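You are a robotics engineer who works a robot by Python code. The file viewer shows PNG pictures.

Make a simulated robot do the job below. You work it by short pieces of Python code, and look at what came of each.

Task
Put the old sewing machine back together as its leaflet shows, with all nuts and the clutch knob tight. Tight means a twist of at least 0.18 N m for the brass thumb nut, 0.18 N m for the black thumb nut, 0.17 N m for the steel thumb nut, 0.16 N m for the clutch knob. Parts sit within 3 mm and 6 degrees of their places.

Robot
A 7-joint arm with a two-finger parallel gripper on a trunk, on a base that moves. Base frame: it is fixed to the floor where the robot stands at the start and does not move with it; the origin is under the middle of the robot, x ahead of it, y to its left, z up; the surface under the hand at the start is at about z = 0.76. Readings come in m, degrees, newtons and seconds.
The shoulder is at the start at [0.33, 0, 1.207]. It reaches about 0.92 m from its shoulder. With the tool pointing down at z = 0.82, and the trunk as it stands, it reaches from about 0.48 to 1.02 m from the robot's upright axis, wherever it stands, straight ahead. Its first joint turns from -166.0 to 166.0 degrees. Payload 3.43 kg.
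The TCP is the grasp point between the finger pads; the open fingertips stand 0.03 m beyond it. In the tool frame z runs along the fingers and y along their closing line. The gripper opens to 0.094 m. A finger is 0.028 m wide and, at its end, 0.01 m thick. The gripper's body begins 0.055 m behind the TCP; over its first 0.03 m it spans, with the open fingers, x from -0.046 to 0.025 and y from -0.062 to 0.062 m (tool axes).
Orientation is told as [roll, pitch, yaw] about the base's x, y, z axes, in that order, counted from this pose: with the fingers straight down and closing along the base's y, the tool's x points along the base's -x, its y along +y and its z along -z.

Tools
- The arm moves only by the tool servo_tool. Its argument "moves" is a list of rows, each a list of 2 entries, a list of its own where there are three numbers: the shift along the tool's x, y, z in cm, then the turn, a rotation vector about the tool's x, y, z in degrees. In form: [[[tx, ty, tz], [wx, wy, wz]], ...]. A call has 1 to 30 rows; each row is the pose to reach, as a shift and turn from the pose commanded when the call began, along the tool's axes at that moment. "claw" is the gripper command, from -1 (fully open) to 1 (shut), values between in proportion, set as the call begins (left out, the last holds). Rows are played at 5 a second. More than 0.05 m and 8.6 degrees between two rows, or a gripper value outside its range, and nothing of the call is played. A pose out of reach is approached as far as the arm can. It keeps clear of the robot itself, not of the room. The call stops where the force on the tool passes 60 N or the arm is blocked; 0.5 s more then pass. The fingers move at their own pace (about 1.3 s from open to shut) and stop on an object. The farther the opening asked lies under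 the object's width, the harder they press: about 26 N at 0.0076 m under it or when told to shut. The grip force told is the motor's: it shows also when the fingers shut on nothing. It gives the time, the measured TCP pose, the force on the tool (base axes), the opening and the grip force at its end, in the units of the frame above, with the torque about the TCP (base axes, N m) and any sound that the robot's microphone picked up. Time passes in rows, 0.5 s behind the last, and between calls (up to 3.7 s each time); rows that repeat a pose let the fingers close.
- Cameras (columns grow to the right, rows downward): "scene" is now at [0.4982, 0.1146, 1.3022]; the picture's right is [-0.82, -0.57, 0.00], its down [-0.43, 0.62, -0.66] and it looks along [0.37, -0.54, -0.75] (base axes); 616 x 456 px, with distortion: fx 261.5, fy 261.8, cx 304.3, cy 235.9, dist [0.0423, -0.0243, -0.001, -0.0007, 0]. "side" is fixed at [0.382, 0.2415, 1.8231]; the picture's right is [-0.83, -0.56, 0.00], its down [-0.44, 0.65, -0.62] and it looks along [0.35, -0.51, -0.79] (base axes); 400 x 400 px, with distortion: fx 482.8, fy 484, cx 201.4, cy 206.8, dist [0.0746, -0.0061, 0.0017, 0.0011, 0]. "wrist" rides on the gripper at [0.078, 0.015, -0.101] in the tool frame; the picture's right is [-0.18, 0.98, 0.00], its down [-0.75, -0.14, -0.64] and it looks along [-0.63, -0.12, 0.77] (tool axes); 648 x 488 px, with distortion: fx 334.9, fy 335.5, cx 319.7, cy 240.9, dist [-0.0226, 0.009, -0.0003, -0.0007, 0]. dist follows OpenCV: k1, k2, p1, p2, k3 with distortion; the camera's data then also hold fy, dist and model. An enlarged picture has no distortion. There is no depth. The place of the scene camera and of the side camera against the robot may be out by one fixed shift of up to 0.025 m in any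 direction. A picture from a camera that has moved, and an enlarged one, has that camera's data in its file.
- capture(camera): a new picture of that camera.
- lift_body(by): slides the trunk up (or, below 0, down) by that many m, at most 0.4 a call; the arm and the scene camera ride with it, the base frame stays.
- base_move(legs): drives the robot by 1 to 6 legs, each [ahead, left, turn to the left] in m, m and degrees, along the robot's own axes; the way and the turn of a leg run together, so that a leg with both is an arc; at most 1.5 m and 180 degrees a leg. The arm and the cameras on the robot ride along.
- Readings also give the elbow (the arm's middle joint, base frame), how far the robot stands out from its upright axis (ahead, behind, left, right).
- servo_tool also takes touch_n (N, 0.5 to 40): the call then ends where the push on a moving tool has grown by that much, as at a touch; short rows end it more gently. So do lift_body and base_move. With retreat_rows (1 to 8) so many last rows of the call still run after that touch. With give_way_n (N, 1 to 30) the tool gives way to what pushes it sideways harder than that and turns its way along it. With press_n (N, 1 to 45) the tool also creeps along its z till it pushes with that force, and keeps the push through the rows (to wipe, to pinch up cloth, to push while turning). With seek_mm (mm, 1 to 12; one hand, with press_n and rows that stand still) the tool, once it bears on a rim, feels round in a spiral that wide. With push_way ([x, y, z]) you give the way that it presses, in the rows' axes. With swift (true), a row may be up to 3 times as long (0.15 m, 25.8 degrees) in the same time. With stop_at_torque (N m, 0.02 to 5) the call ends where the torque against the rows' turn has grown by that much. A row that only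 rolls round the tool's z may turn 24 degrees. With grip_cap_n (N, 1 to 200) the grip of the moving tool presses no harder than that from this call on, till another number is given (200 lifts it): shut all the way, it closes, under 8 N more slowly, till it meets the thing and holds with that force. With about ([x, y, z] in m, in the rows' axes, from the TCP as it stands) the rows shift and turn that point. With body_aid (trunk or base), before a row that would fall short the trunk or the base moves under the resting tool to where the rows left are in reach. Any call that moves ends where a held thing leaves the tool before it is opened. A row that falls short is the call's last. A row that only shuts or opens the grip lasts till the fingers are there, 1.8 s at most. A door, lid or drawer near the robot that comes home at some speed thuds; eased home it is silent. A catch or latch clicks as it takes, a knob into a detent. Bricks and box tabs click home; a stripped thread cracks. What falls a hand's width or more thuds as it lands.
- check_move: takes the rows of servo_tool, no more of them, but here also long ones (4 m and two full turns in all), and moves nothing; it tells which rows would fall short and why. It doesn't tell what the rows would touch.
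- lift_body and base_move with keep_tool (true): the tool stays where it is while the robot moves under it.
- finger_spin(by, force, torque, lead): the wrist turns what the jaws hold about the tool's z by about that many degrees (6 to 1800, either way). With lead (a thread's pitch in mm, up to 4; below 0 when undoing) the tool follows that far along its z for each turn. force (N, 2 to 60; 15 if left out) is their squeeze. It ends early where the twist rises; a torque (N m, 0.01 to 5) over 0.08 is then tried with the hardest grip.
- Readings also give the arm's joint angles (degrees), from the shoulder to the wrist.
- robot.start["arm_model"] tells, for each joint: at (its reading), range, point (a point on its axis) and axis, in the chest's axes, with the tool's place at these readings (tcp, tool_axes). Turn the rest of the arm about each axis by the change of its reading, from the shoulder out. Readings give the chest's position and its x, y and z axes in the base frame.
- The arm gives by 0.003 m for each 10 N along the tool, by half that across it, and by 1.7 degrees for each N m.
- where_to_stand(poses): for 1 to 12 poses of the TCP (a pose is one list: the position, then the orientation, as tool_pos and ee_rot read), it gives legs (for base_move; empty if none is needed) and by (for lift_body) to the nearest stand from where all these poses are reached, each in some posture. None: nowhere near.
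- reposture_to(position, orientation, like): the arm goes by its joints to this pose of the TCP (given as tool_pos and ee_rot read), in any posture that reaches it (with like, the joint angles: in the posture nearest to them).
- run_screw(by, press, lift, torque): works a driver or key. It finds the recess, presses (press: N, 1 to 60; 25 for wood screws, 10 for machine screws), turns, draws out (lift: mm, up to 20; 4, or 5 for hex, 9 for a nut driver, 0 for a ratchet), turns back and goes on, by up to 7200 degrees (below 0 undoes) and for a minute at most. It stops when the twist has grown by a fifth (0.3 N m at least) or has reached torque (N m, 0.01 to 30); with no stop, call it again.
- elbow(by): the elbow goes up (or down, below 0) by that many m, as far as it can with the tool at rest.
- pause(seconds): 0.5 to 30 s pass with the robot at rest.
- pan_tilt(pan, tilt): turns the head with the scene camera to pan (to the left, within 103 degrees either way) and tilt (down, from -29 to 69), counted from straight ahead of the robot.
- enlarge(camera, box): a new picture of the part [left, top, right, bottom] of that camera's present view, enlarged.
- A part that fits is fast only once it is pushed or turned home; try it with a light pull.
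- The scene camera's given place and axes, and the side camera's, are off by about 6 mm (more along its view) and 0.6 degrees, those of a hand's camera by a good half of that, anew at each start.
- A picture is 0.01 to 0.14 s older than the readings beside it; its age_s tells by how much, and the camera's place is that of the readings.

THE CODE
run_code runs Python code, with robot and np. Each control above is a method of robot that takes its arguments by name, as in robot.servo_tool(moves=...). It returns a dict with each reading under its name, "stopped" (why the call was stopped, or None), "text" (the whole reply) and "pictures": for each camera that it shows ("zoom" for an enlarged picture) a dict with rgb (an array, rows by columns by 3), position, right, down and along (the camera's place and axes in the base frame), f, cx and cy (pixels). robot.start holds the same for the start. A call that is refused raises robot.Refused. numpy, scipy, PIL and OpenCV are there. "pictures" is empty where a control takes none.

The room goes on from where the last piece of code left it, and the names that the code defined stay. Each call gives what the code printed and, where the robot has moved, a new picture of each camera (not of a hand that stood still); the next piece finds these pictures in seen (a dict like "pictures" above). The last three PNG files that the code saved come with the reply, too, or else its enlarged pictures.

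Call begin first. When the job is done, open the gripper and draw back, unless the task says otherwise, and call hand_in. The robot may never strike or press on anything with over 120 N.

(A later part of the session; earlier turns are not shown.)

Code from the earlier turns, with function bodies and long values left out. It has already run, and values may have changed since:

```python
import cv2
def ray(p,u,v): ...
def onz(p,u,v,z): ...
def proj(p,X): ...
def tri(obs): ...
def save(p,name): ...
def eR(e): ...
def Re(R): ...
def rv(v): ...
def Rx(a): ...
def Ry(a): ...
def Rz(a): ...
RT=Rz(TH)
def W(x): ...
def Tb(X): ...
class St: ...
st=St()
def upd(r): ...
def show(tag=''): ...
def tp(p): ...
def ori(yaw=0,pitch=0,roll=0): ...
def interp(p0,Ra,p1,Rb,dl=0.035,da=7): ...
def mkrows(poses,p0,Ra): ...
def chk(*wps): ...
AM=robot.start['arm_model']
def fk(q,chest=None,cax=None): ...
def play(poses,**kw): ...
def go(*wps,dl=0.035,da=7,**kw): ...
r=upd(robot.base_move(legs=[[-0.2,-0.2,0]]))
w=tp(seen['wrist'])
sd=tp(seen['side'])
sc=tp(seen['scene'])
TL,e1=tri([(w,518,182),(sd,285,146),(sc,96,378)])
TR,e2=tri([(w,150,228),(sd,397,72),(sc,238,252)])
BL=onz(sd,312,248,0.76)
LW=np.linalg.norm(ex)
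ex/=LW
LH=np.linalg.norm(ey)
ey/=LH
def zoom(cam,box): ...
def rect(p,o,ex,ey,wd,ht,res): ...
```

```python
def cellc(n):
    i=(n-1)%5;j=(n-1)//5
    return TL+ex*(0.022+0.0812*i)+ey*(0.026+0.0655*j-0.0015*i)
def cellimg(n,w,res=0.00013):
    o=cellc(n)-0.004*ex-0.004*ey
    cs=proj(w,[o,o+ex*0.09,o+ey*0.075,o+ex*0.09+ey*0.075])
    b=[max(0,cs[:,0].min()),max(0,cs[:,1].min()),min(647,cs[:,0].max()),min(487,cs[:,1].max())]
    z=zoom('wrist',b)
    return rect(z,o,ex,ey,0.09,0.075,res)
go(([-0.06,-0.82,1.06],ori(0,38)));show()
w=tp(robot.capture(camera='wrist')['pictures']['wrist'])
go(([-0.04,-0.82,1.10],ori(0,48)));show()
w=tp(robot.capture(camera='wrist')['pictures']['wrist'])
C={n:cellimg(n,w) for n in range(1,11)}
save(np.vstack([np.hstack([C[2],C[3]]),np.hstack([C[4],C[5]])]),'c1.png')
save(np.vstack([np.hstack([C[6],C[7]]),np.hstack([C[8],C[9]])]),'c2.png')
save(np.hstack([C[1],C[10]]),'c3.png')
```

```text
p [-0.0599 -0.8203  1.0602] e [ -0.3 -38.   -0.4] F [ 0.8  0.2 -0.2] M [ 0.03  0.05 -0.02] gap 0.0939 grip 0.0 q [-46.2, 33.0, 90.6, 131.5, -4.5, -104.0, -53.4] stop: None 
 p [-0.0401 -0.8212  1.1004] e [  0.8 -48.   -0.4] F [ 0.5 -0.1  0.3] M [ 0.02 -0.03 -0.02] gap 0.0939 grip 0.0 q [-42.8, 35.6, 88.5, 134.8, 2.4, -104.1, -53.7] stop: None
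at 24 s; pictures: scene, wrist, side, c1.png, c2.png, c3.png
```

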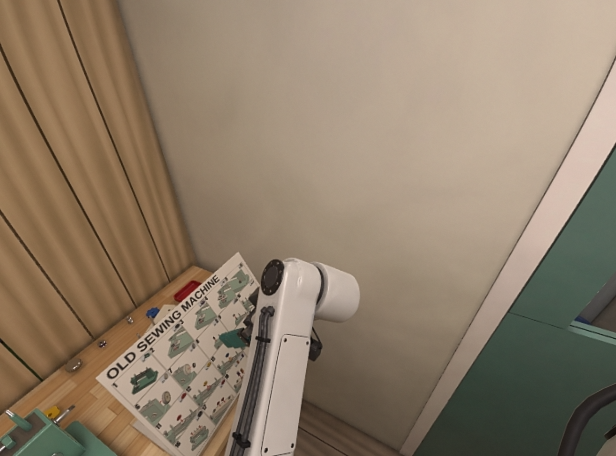

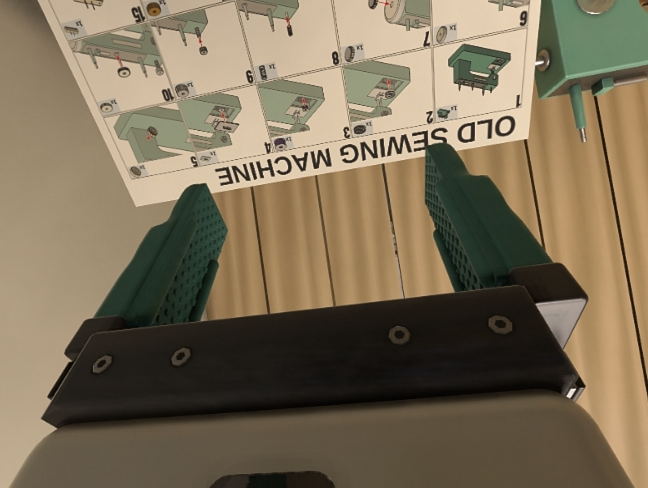

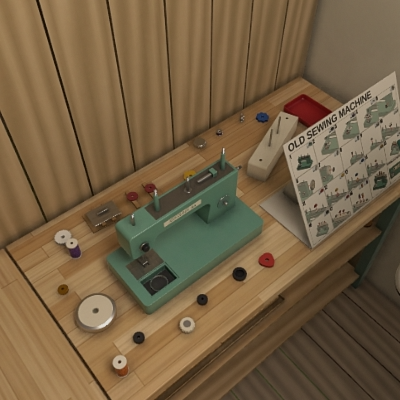

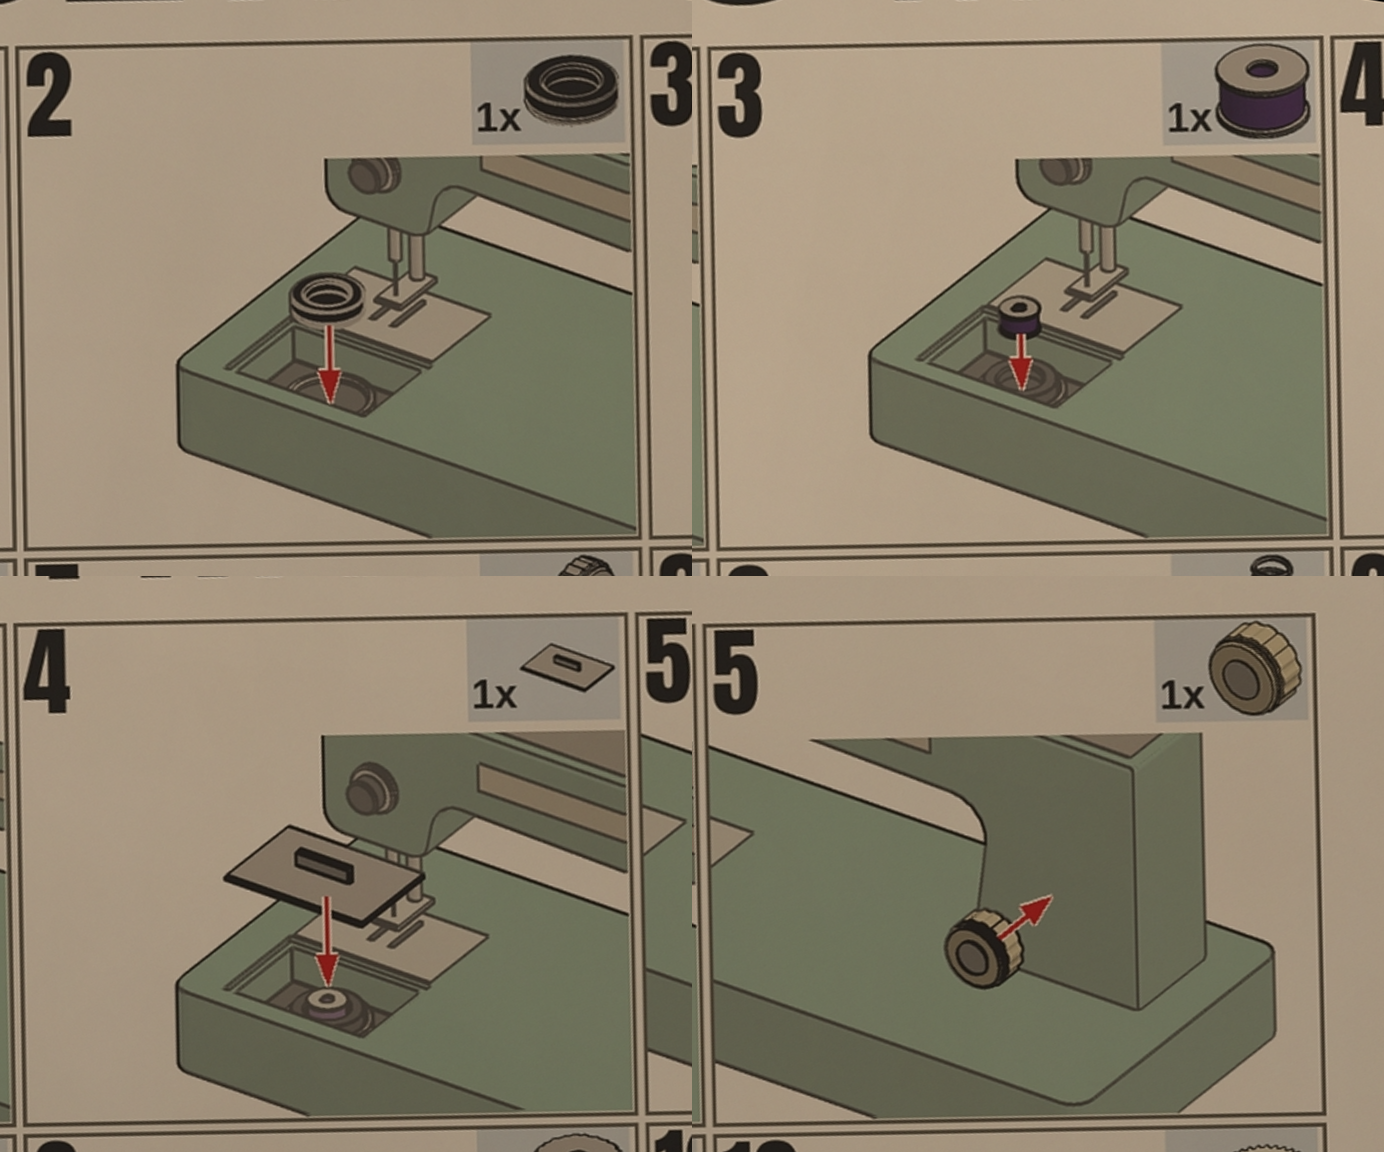

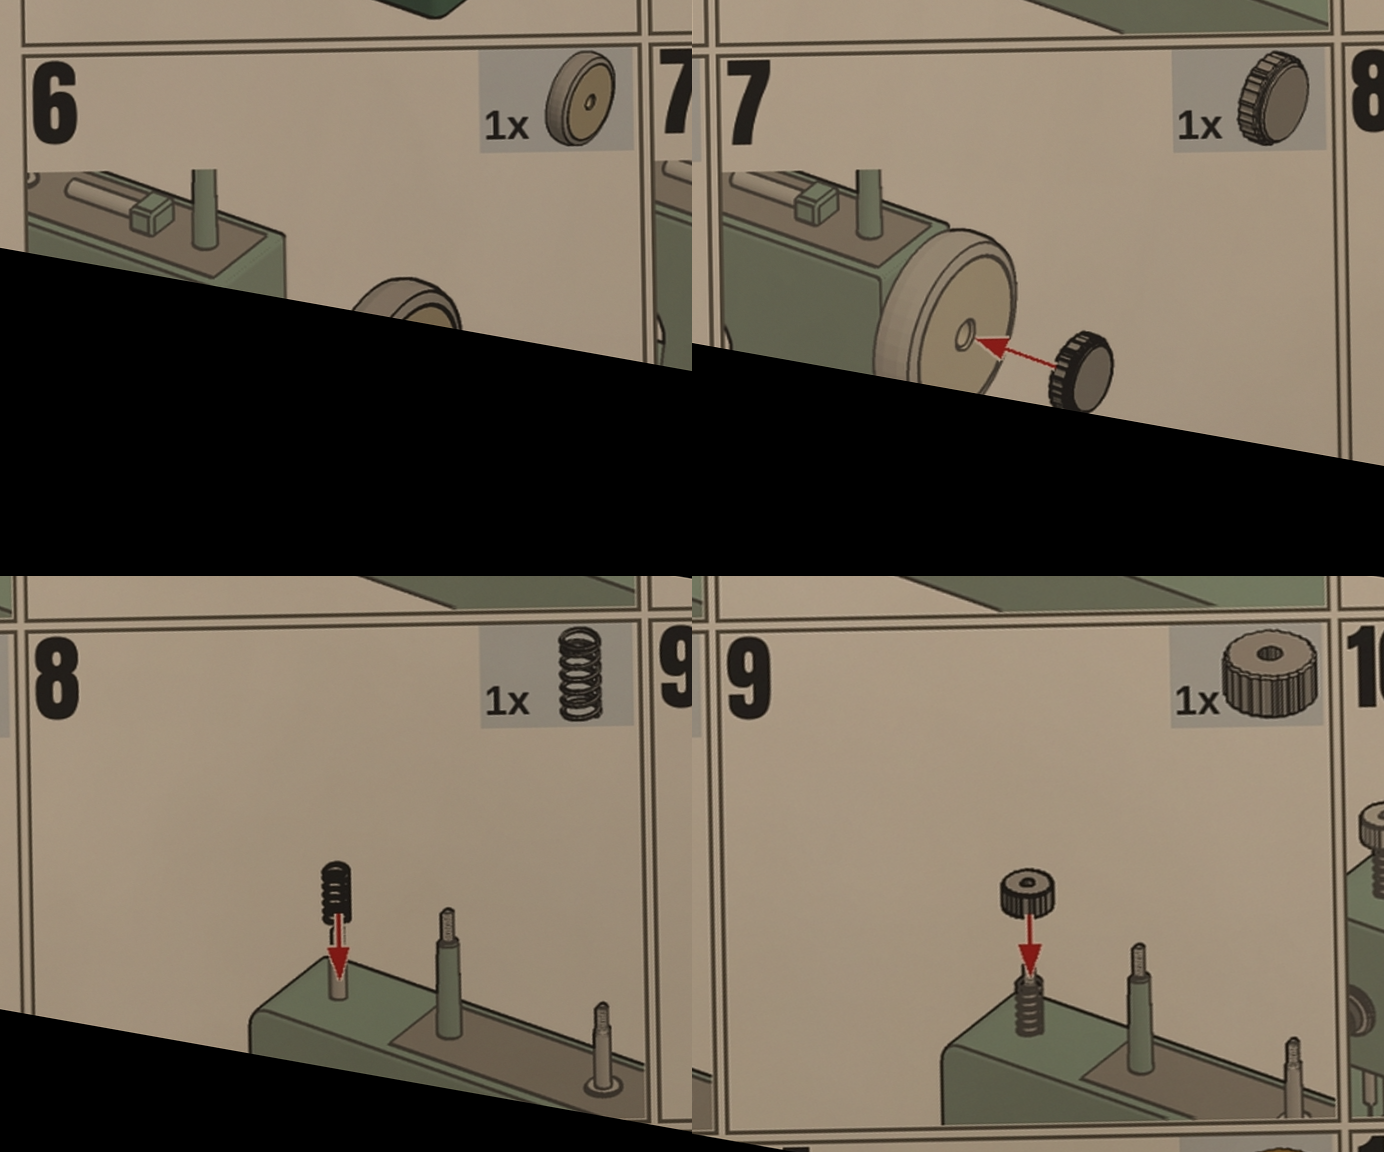

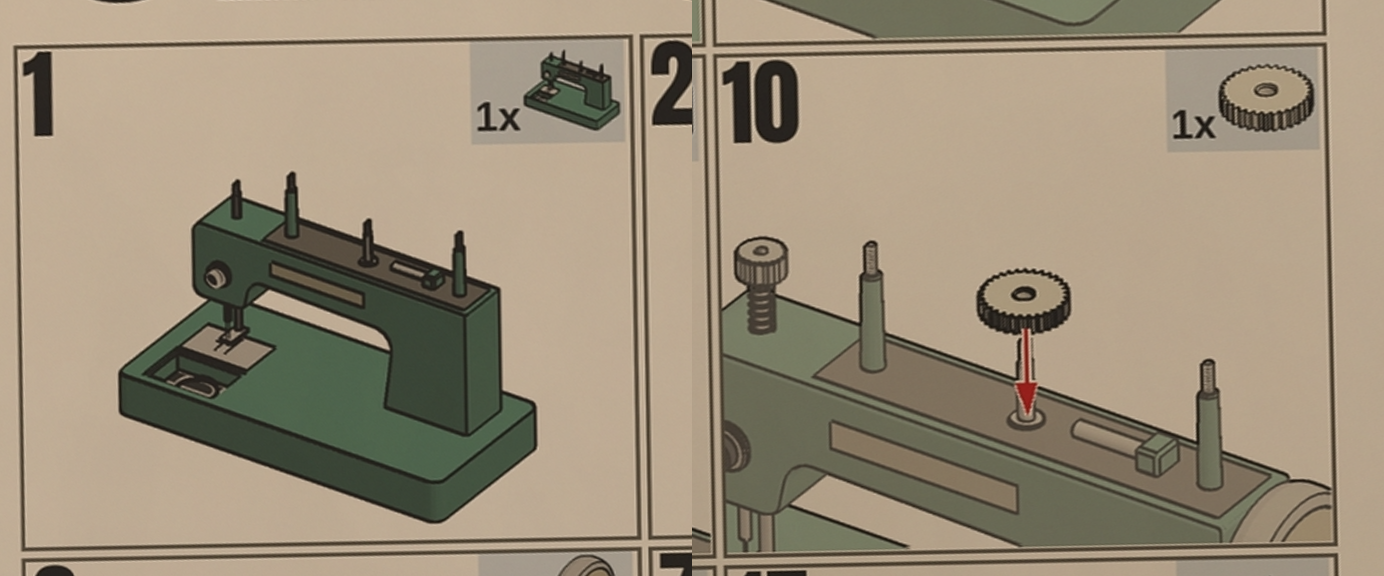

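```python
go(([-0.08,-0.82,0.97],ori(0,38)));show()
w=tp(robot.capture(camera='wrist')['pictures']['wrist'])
for n in [6,7]+list(range(11,21)): C[n]=cellimg(n,w)
save(np.vstack([np.hstack([C[11],C[12]]),np.hstack([C[13],C[14]])]),'c1.png')
save(np.vstack([np.hstack([C[15],C[16]]),np.hstack([C[17],C[18]])]),'c2.png')
save(np.vstack([np.hstack([C[19],C[20]]),np.hstack([C[6],C[7]])]),'c3.png')
```

```text
p [-0.0796 -0.8213  0.9682] e [ -0.  -38.4   0.3] F [ 0.  -0.8  0.3] M [0.02 0.01 0.01] gap 0.0939 grip 0.1 q [-55.6, 33.2, 109.6, 124.3, 2.4, -92.0, -61.9] stop: None
at 26 s; pictures: scene, wrist, side, c1.png, c2.png, c3.png
```

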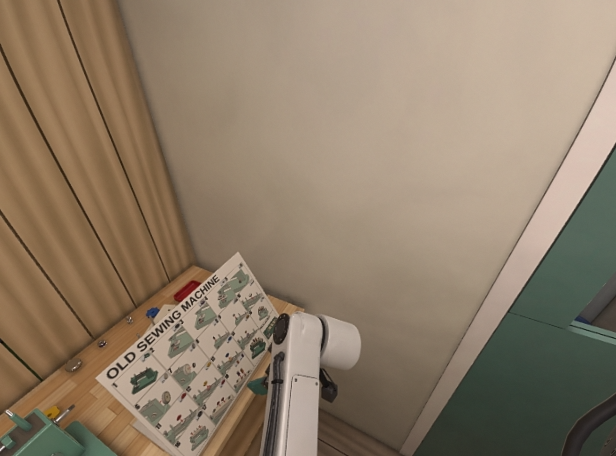

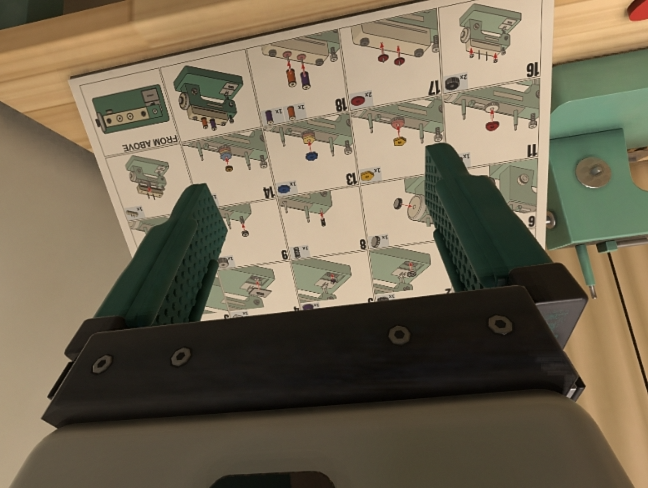

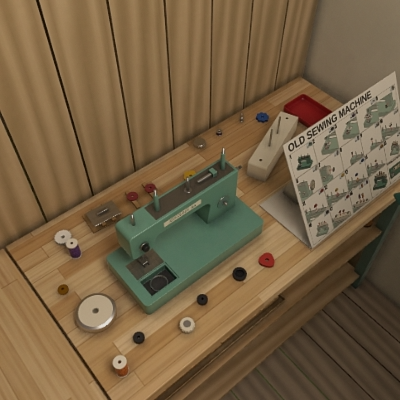

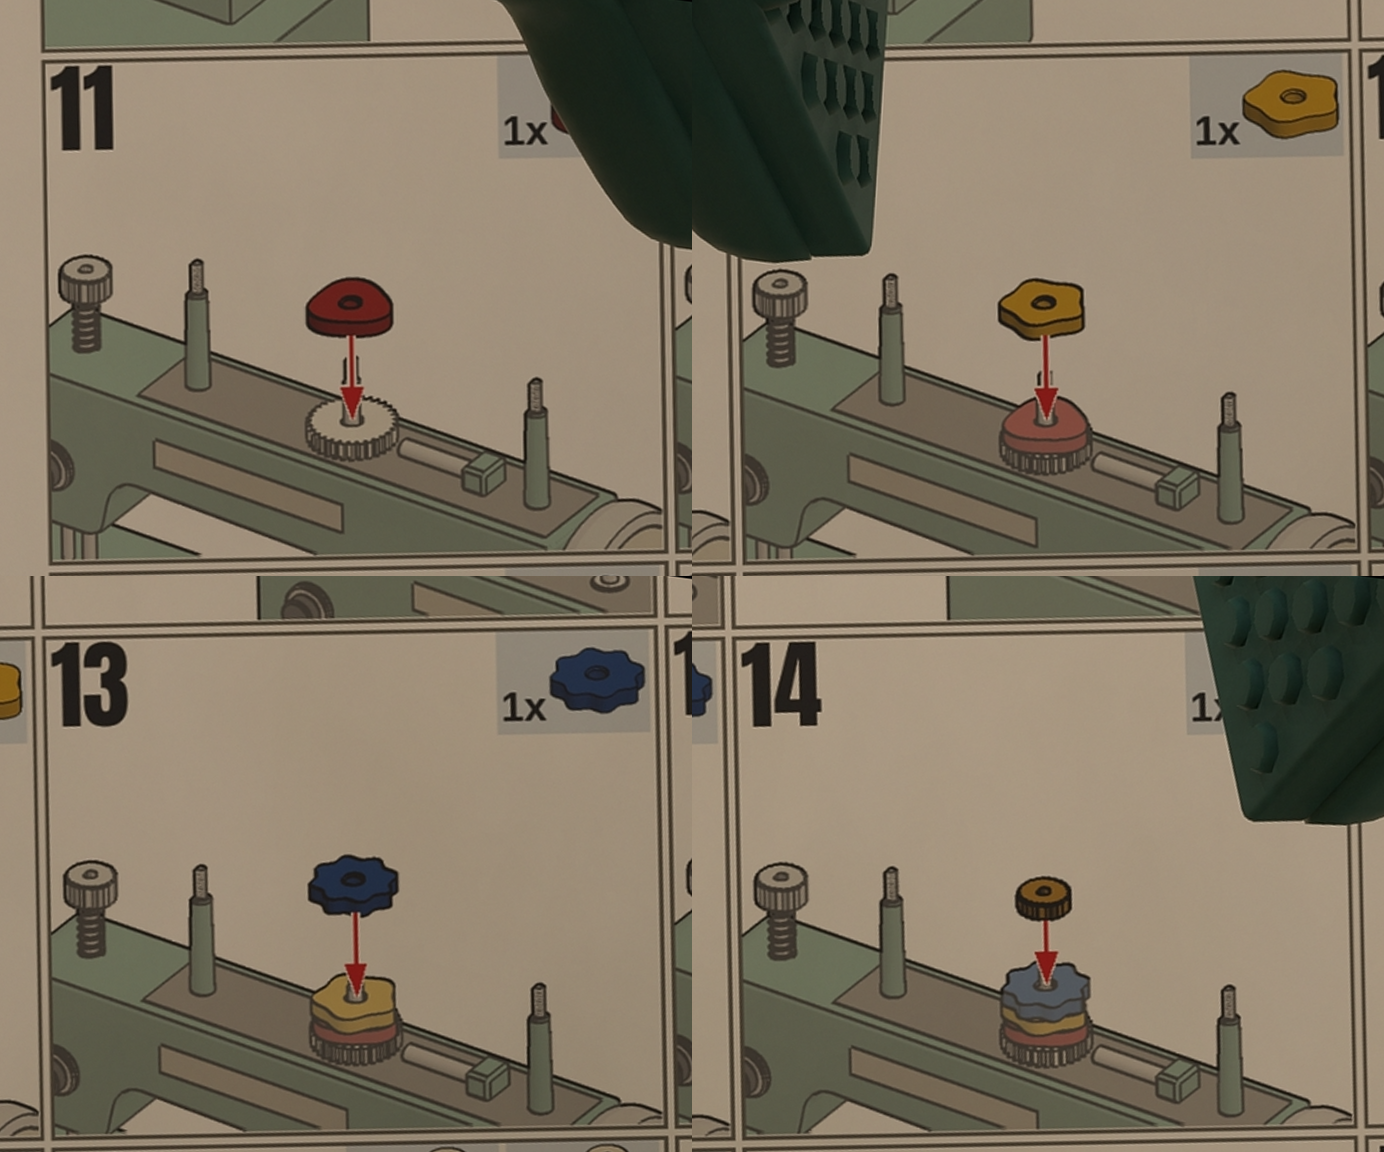

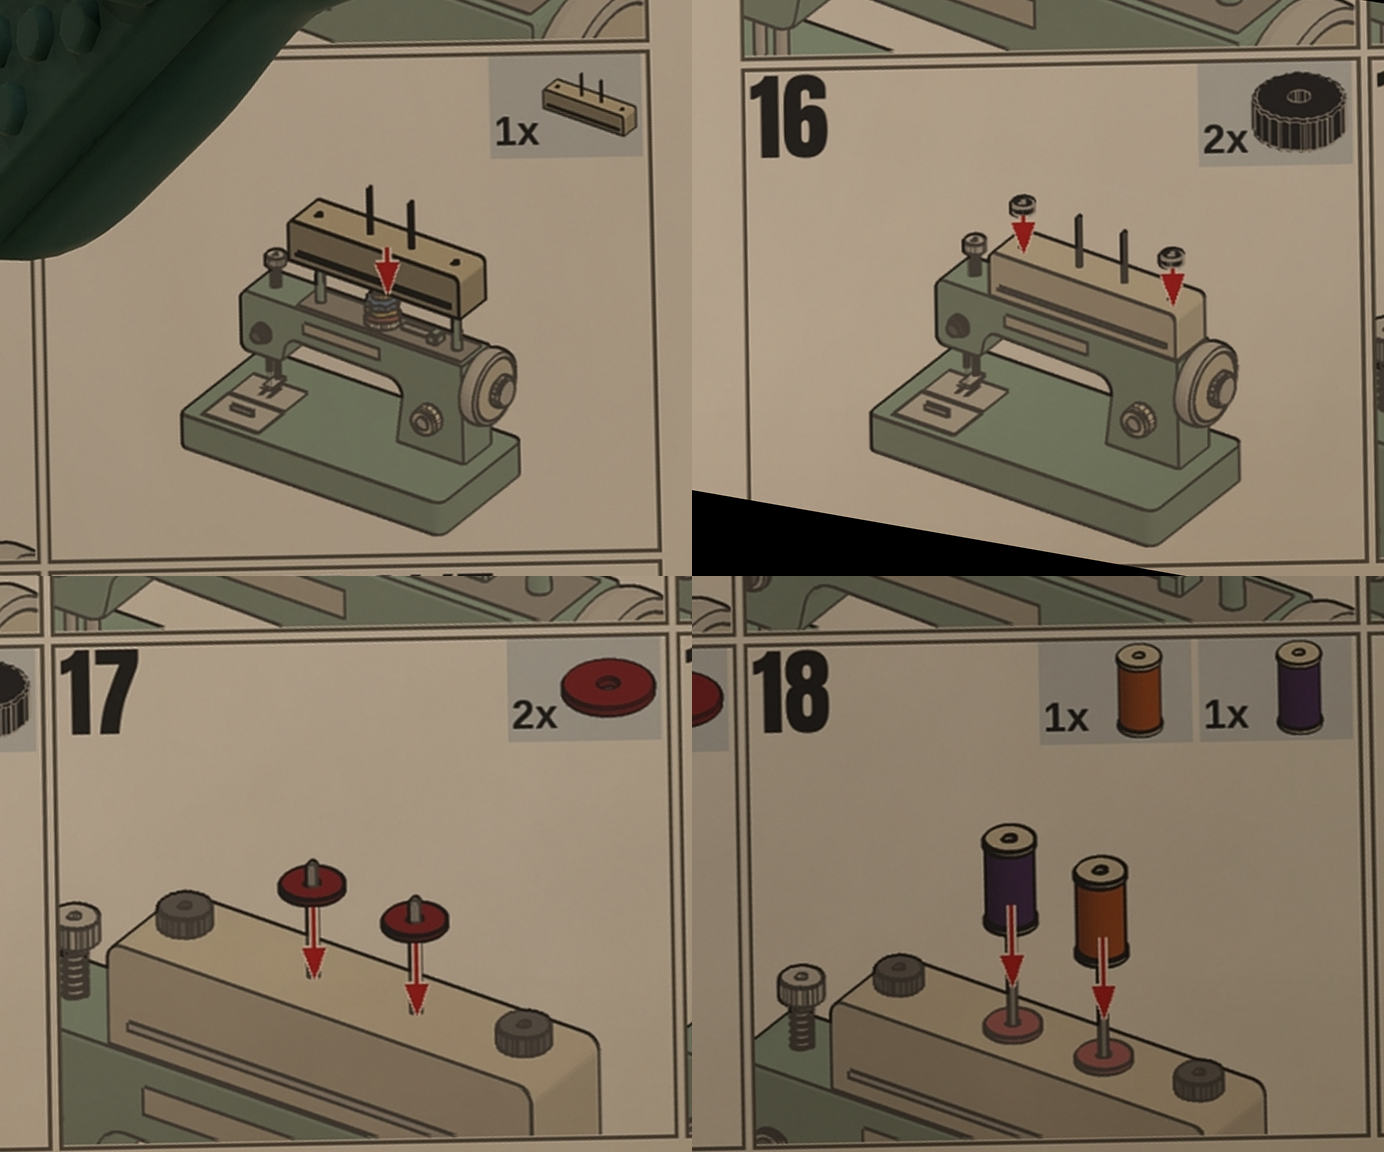

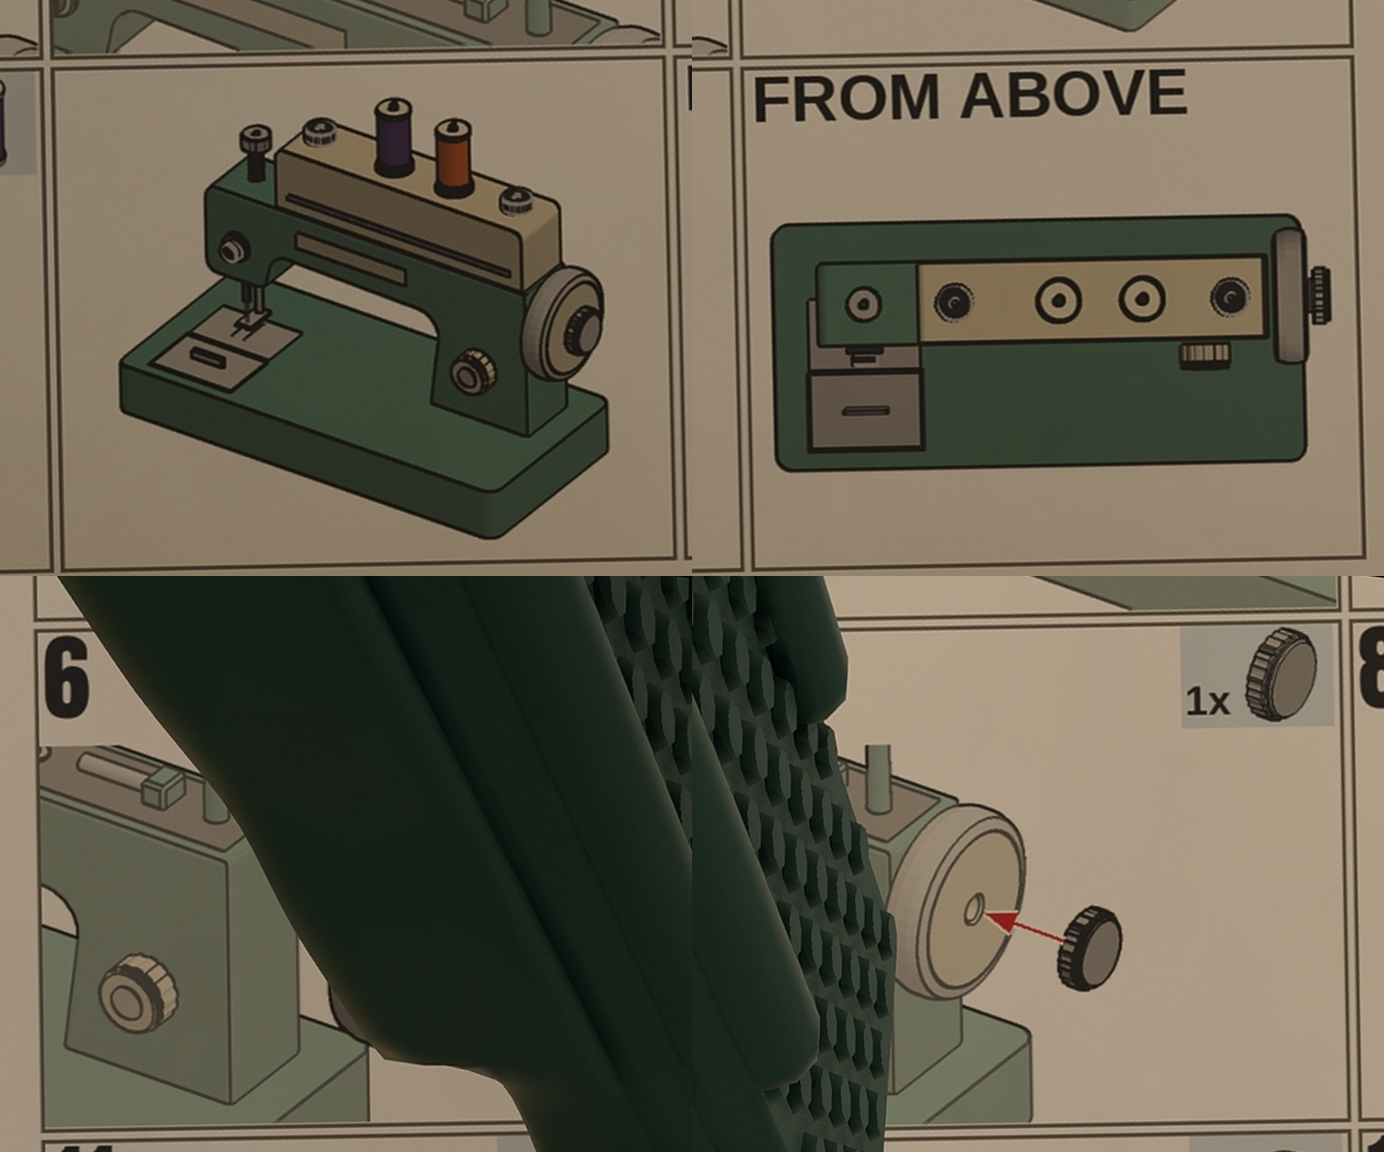

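```python
go(([-0.04,-0.78,1.02],ori(0,40)));show()
w=tp(robot.capture(camera='wrist')['pictures']['wrist'])
def sub(n,x0,y0,wd,ht,res=0.00005):
    o=cellc(n)+(x0-0.004)*ex+(y0-0.004)*ey
    cs=proj(w,[o,o+ex*wd,o+ey*ht,o+ex*wd+ey*ht])
    b=[max(0,cs[:,0].min()),max(0,cs[:,1].min()),min(647,cs[:,0].max()),min(487,cs[:,1].max())]
    return rect(zoom('wrist',b),o,ex,ey,wd,ht,res)
C2={n:cellimg(n,w) for n in (6,7,11,12,13,14)}
CS={n:sub(n,0.032,0.033,0.028,0.033) for n in (11,12,13,14)}
CI={n:sub(n,0.066,0.005,0.02,0.018,0.00005) for n in (11,12,13,14)}
save(np.vstack([np.hstack([CS[11],CS[12]]),np.hstack([CS[13],CS[14]])]),'c1.png')
save(np.hstack([CI[n] for n in (11,12,13,14)]),'c2.png')
save(np.hstack([C2[6],C2[7]]),'c3.png')
```

```text
p [-0.0372 -0.7781  1.0221] e [ -0.4 -40.    0.1] F [ 0.8  0.2 -0.4] M [ 0.03 -0.   -0.02] gap 0.0939 grip 0.1 q [-57.3, 38.4, 100.5, 127.5, -6.5, -91.9, -56.1] stop: None
at 27 s; pictures: scene, wrist, side, c1.png, c2.png, c3.png
```

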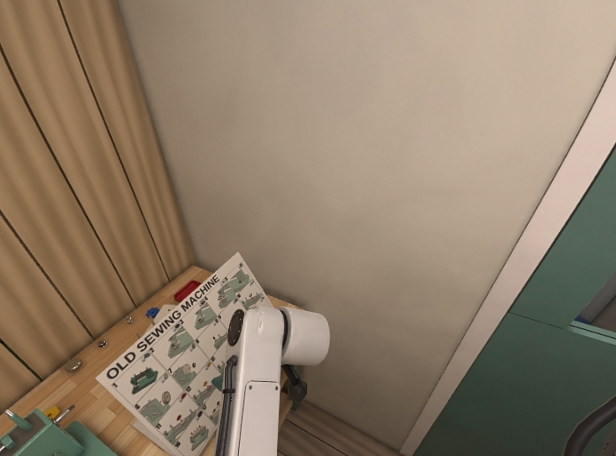

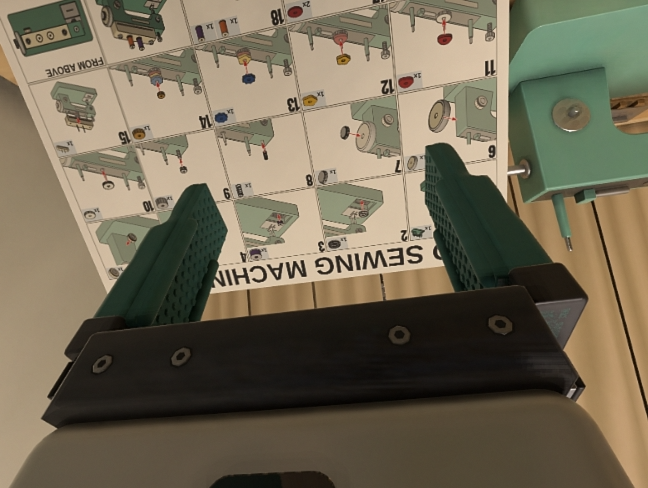

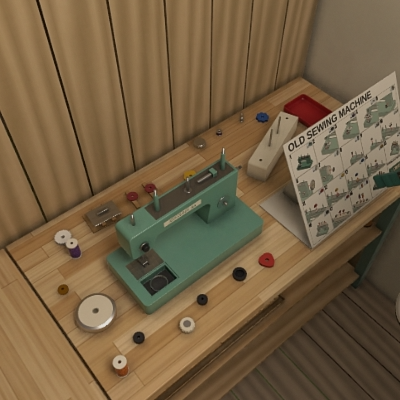

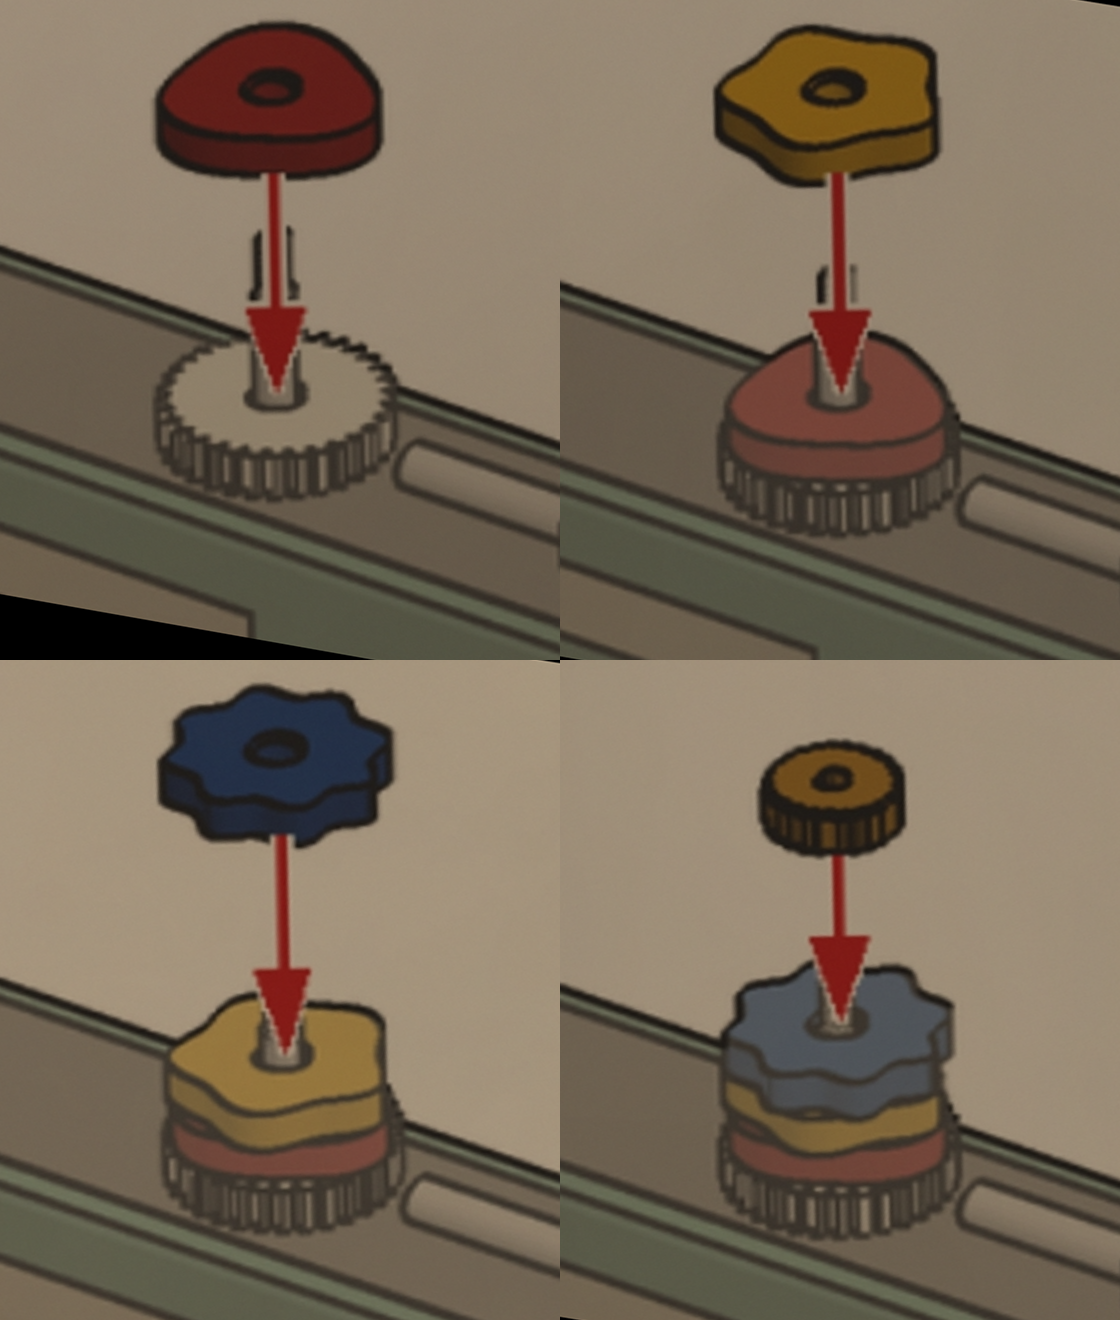

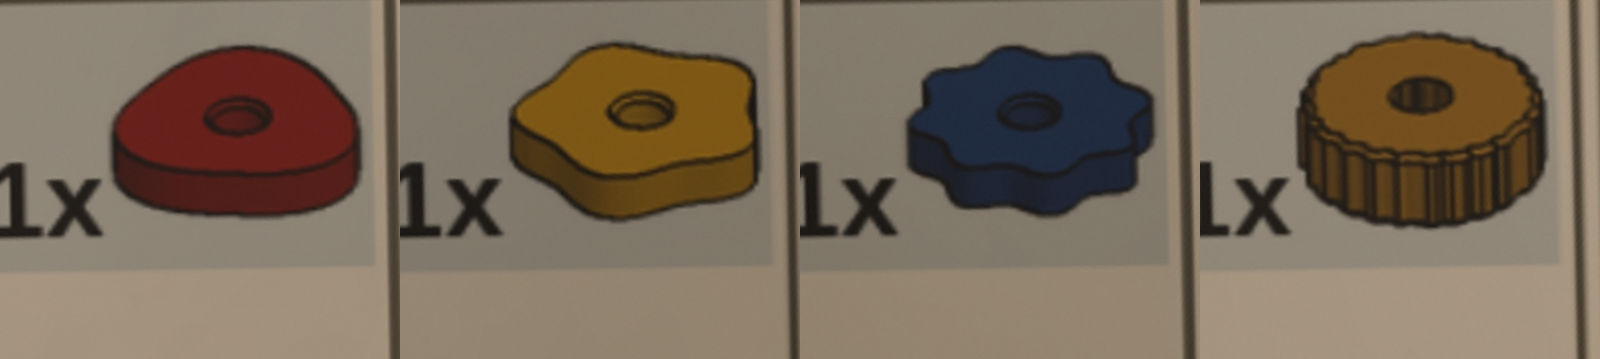

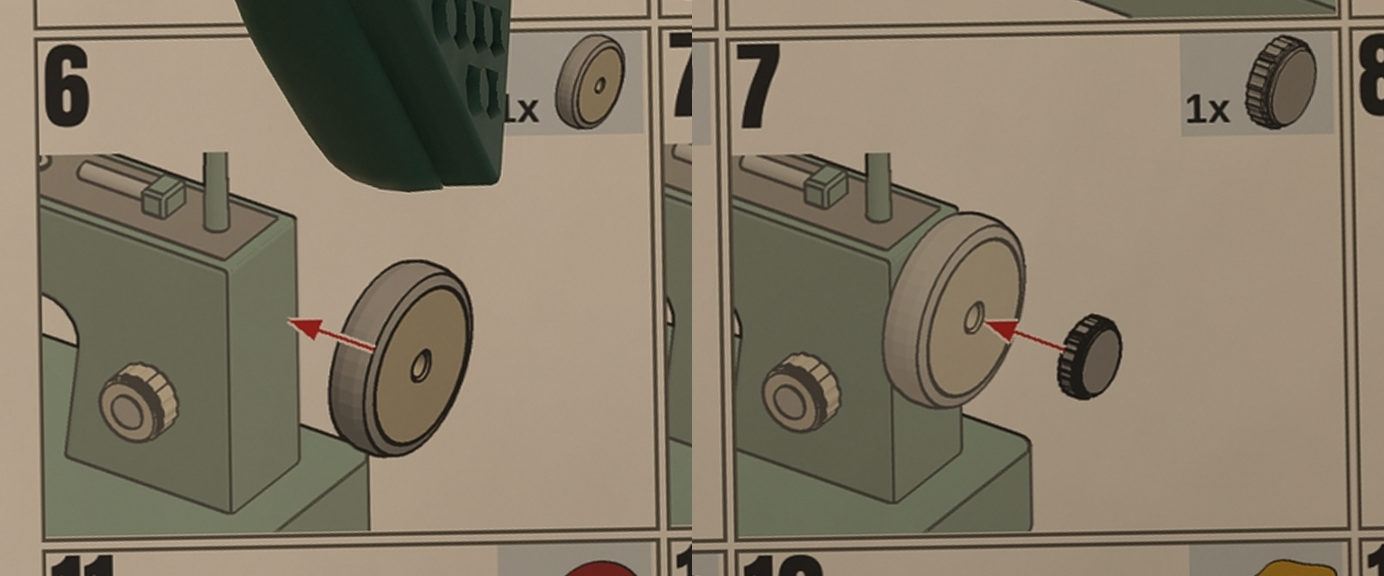

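```python
w=tp(seen['wrist']);sd=tp(seen['side'])
print(tri([(w,570,250),(sd,222.5,148.5)]))
print(tri([(w,507,173),(sd,241,166)]))
print(tri([(w,572,114),(sd,225,203)]))
wps=[([-0.08,-0.7,1.08],ori(0,20)),([-0.05,-0.5,1.13],ori(0,0))]
chk(*wps)
go(*wps);show();print(Tb(st.r['elbow']))
```

```text
(array([ 0.2711, -0.5117,  1.0175]), [7.4, 7.4])
(array([ 0.262 , -0.5704,  0.917 ]), [2.8, 2.8])
(array([ 0.2352, -0.4926,  0.8621]), [7.2, 7.2])
every row is in reach
 p [-0.0506 -0.5     1.1279] e [ 0.   0.  -0.2] F [0.5 0.2 1.2] M [0.01 0.01 0.02] gap 0.0939 grip 0.0 q [-75.0, 71.3, 86.2, 108.9, -73.5, -99.4, -30.8] stop: None 
[-0.3135 -0.3071  1.2922]
at 29 s; pictures: scene, wrist, side
```

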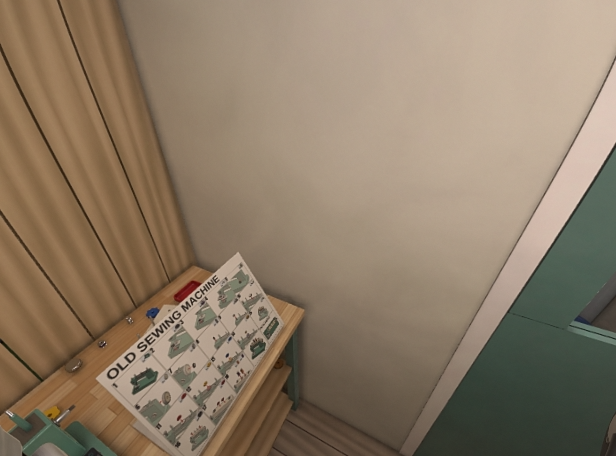

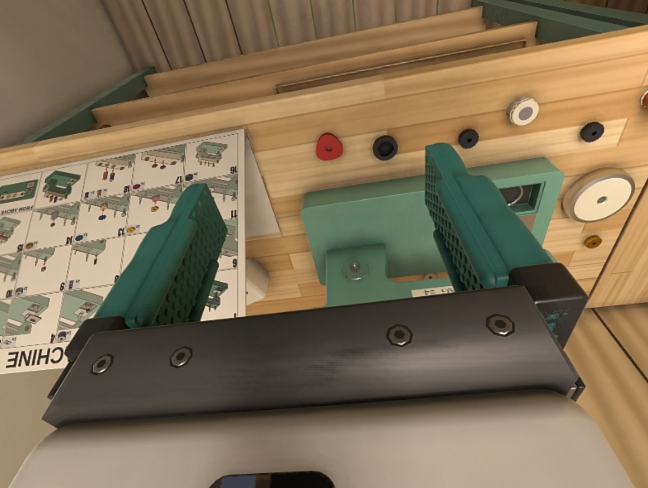

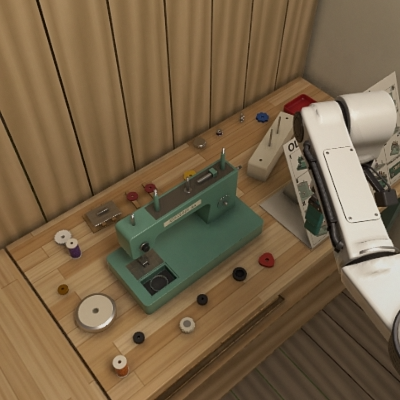

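```python
r=upd(robot.base_move(legs=[[0,0.15,0],[0.25,0,0]]));show();print(Tb(r['chest position']),r['robot x, y, heading'])
r=robot.pan_tilt(pan=-15,tilt=62)
```

```text
p [ 0.2028 -0.3523  1.1282] e [ 0.   0.1 -0.4] F [0.6 0.3 0.4] M [ 0.02 -0.    0.02] gap 0.0939 grip 0.0 q [-74.9, 71.3, 86.2, 109.1, -73.4, -99.5, -31.1] stop: None 
[-0.1839 -0.4872  1.407 ] [0.0447, -0.2352, -14.4]
at 34 s; pictures: scene, wrist, side
```

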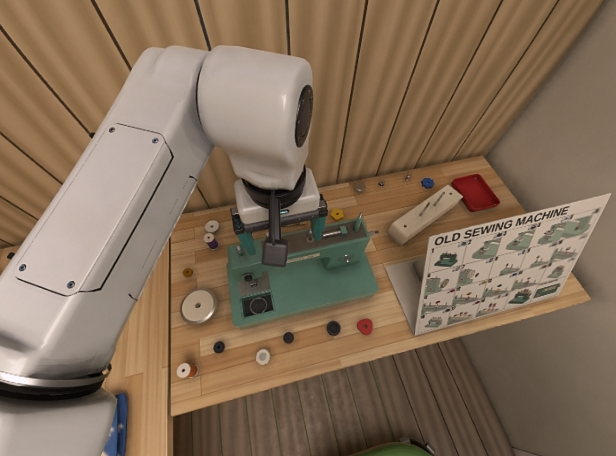

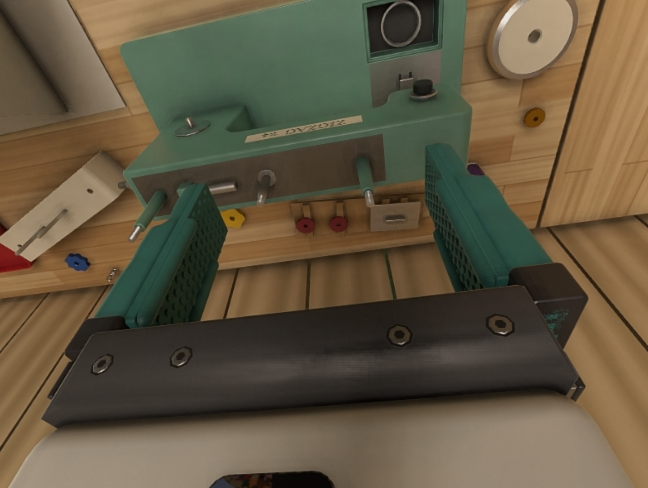

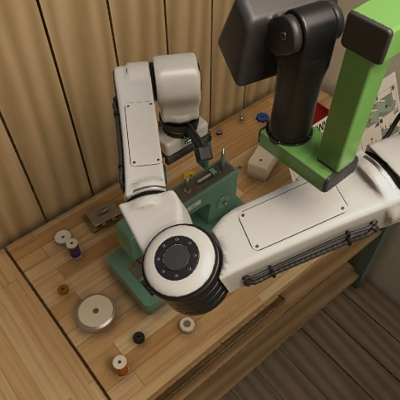

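```python
CAL=[]
def snap():
    upd(robot.pause(seconds=0.5))
    p=tp(robot.capture(camera='wrist')['pictures']['wrist']);p['tp']=st.p.copy();p['tR']=st.R.copy();p['q']=st.q.copy()
    return p
def okpath(*wps):
    r=robot.check_move(moves=mkrows([(np.array(p,float),R) for p,R in wps],st.p,st.R))
    ok='every row is in reach' in r['text']
    if not ok: print(r['text'])
    return ok
L=[([0.12,-0.3,1.08],ori(0,0)),([0.12,-0.2,1.0],ori(0,-15)),([0.10,-0.15,0.95],ori(45,-10)),([0.08,-0.1,0.95],ori(90,-10)),([0.05,-0.12,0.95],ori(130,0)),([0.08,-0.12,0.95],ori(60,10)),([0.08,-0.12,0.92],ori(0,0)),([0.08,-0.18,0.95],ori(-45,-10)),([0.08,-0.2,0.95],ori(-90,0)),([0.1,-0.3,0.95],ori(-45,0,10)),([0.1,-0.35,0.95],ori(0,-10)),([0.1,-0.3,0.95],ori(45,0,-10)),([0.1,-0.25,0.98],ori(90,0))]
for p,R in L:
    if okpath((p,R)):
        go((p,R));CAL.append(snap());show()
def sheet(ps,n=4,s=0.6):
    ims=[cv2.resize((p['rgb'] if isinstance(p,dict) else p).astype(np.uint8),None,fx=s,fy=s,interpolation=cv2.INTER_AREA) for p in ps]
    while len(ims)%n: ims.append(ims[0]*0)
    return np.vstack([np.hstack(ims[i:i+n]) for i in range(0,len(ims),n)])
save(sheet(CAL),'cal.png')
```

```text
p [ 0.1194 -0.2998  1.0785] e [-0.1 -0.1  0. ] F [0.5 0.2 0.6] M [ 0.01 -0.02  0.  ] gap 0.0939 grip 0.2 q [-93.3, 68.3, 95.3, 117.1, -68.3, -95.1, -23.2] stop: None 
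 p [ 0.1212 -0.1971  1.001 ] e [ 0.  15.2  0.2] F [-0.3  0.1 -0.3] M [-0.01 -0.02 -0.02] gap 0.0939 grip 0.1 q [-89.0, 68.2, 99.7, 89.9, -68.8, -96.0, -4.0] stop: None 
 p [ 0.0987 -0.1514  0.9512] e [-0.   9.8 44.7] F [ 0.   0.  -0.2] M [0.05 0.01 0.  ] gap 0.0939 grip 0.0 q [-98.3, 60.1, 96.2, 82.3, -66.0, -89.1, -31.7] stop: None 
 p [ 0.0795 -0.0993  0.9509] e [-0.1 10.1 90. ] F [-0.4  0.5 -0.2] M [-0.01 -0.01 -0.02] gap 0.0939 grip 0.0 q [-103.9, 55.6, 88.1, 76.6, -65.0, -88.7, -62.7] stop: None 
 p [ 0.05   -0.1198  0.9478] e [  0.1  -0.2 130.1] F [0.5 0.3 0.9] M [-0.02 -0.01  0.01] gap 0.0939 grip 0.1 q [-113.3, 50.7, 90.5, 92.3, -50.6, -91.2, -108.2] stop: None 
 p [ 0.0806 -0.1207  0.9504] e [  0.  -10.1  59.9] F [ 1.2 -0.1  0. ] M [-0.03 -0.01  0.  ] gap 0.0939 grip 0.1 q [-109.1, 62.2, 102.6, 95.7, -52.7, -75.3, -52.8] stop: None 
 p [ 0.0794 -0.1206  0.9212] e [-0.2 -0.1  0. ] F [-0.6 -0.2  0.1] M [0.01 0.02 0.03] gap 0.0939 grip 0.1 q [-101.7, 67.9, 110.0, 83.3, -69.0, -68.8, 11.2] stop: None 
 p [ 0.0804 -0.1802  0.9492] e [ -0.   10.1 -44.9] F [0.4 0.2 0.5] M [-0.03  0.02 -0.03] gap 0.0939 grip 0.1 q [-93.5, 76.2, 117.0, 96.1, -65.7, -73.9, 33.5] stop: None 
 p [ 0.0817 -0.1995  0.9499] e [  0.1   0.3 -89.8] F [ 0.6 -1.   0.4] M [0.01 0.02 0.01] gap 0.0939 grip 0.0 q [-96.1, 79.4, 120.9, 99.0, -72.5, -62.0, 80.2] stop: None 
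 p [ 0.0985 -0.2999  0.9519] e [  9.7  -0.3 -45. ] F [-0.5 -0.2 -0.5] M [-0.    0.01  0.02] gap 0.0939 grip 0.0 q [-96.4, 67.6, 116.3, 115.8, -48.4, -75.2, 15.5] stop: None 
 p [ 0.1002 -0.3488  0.9491] e [-0.1  9.9 -0.6] F [0.9 0.4 0. ] M [ 0.   -0.01  0.  ] gap 0.0939 grip 0.0 q [-90.9, 53.8, 105.8, 107.7, -54.8, -97.4, -21.7] stop: None 
 p [ 0.0984 -0.3003  0.9508] e [-9.8 -0.2 45.3] F [-0.4 -0.3  0.2] M [ 0.03 -0.01  0.02] gap 0.0939 grip 0.0 q [-113.4, 44.5, 103.0, 110.8, -50.2, -89.1, -45.1] stop: None 
 p [ 0.1015 -0.2511  0.9797] e [ 0.  -0.1 90. ] F [-2.   0.2 -0.8] M [-0.   -0.02 -0.03] gap 0.0939 grip 0.0 q [-107.4, 42.7, 90.8, 109.1, -44.2, -103.4, -85.8] stop: None
at 65 s; pictures: scene, wrist, side, cal.png
```

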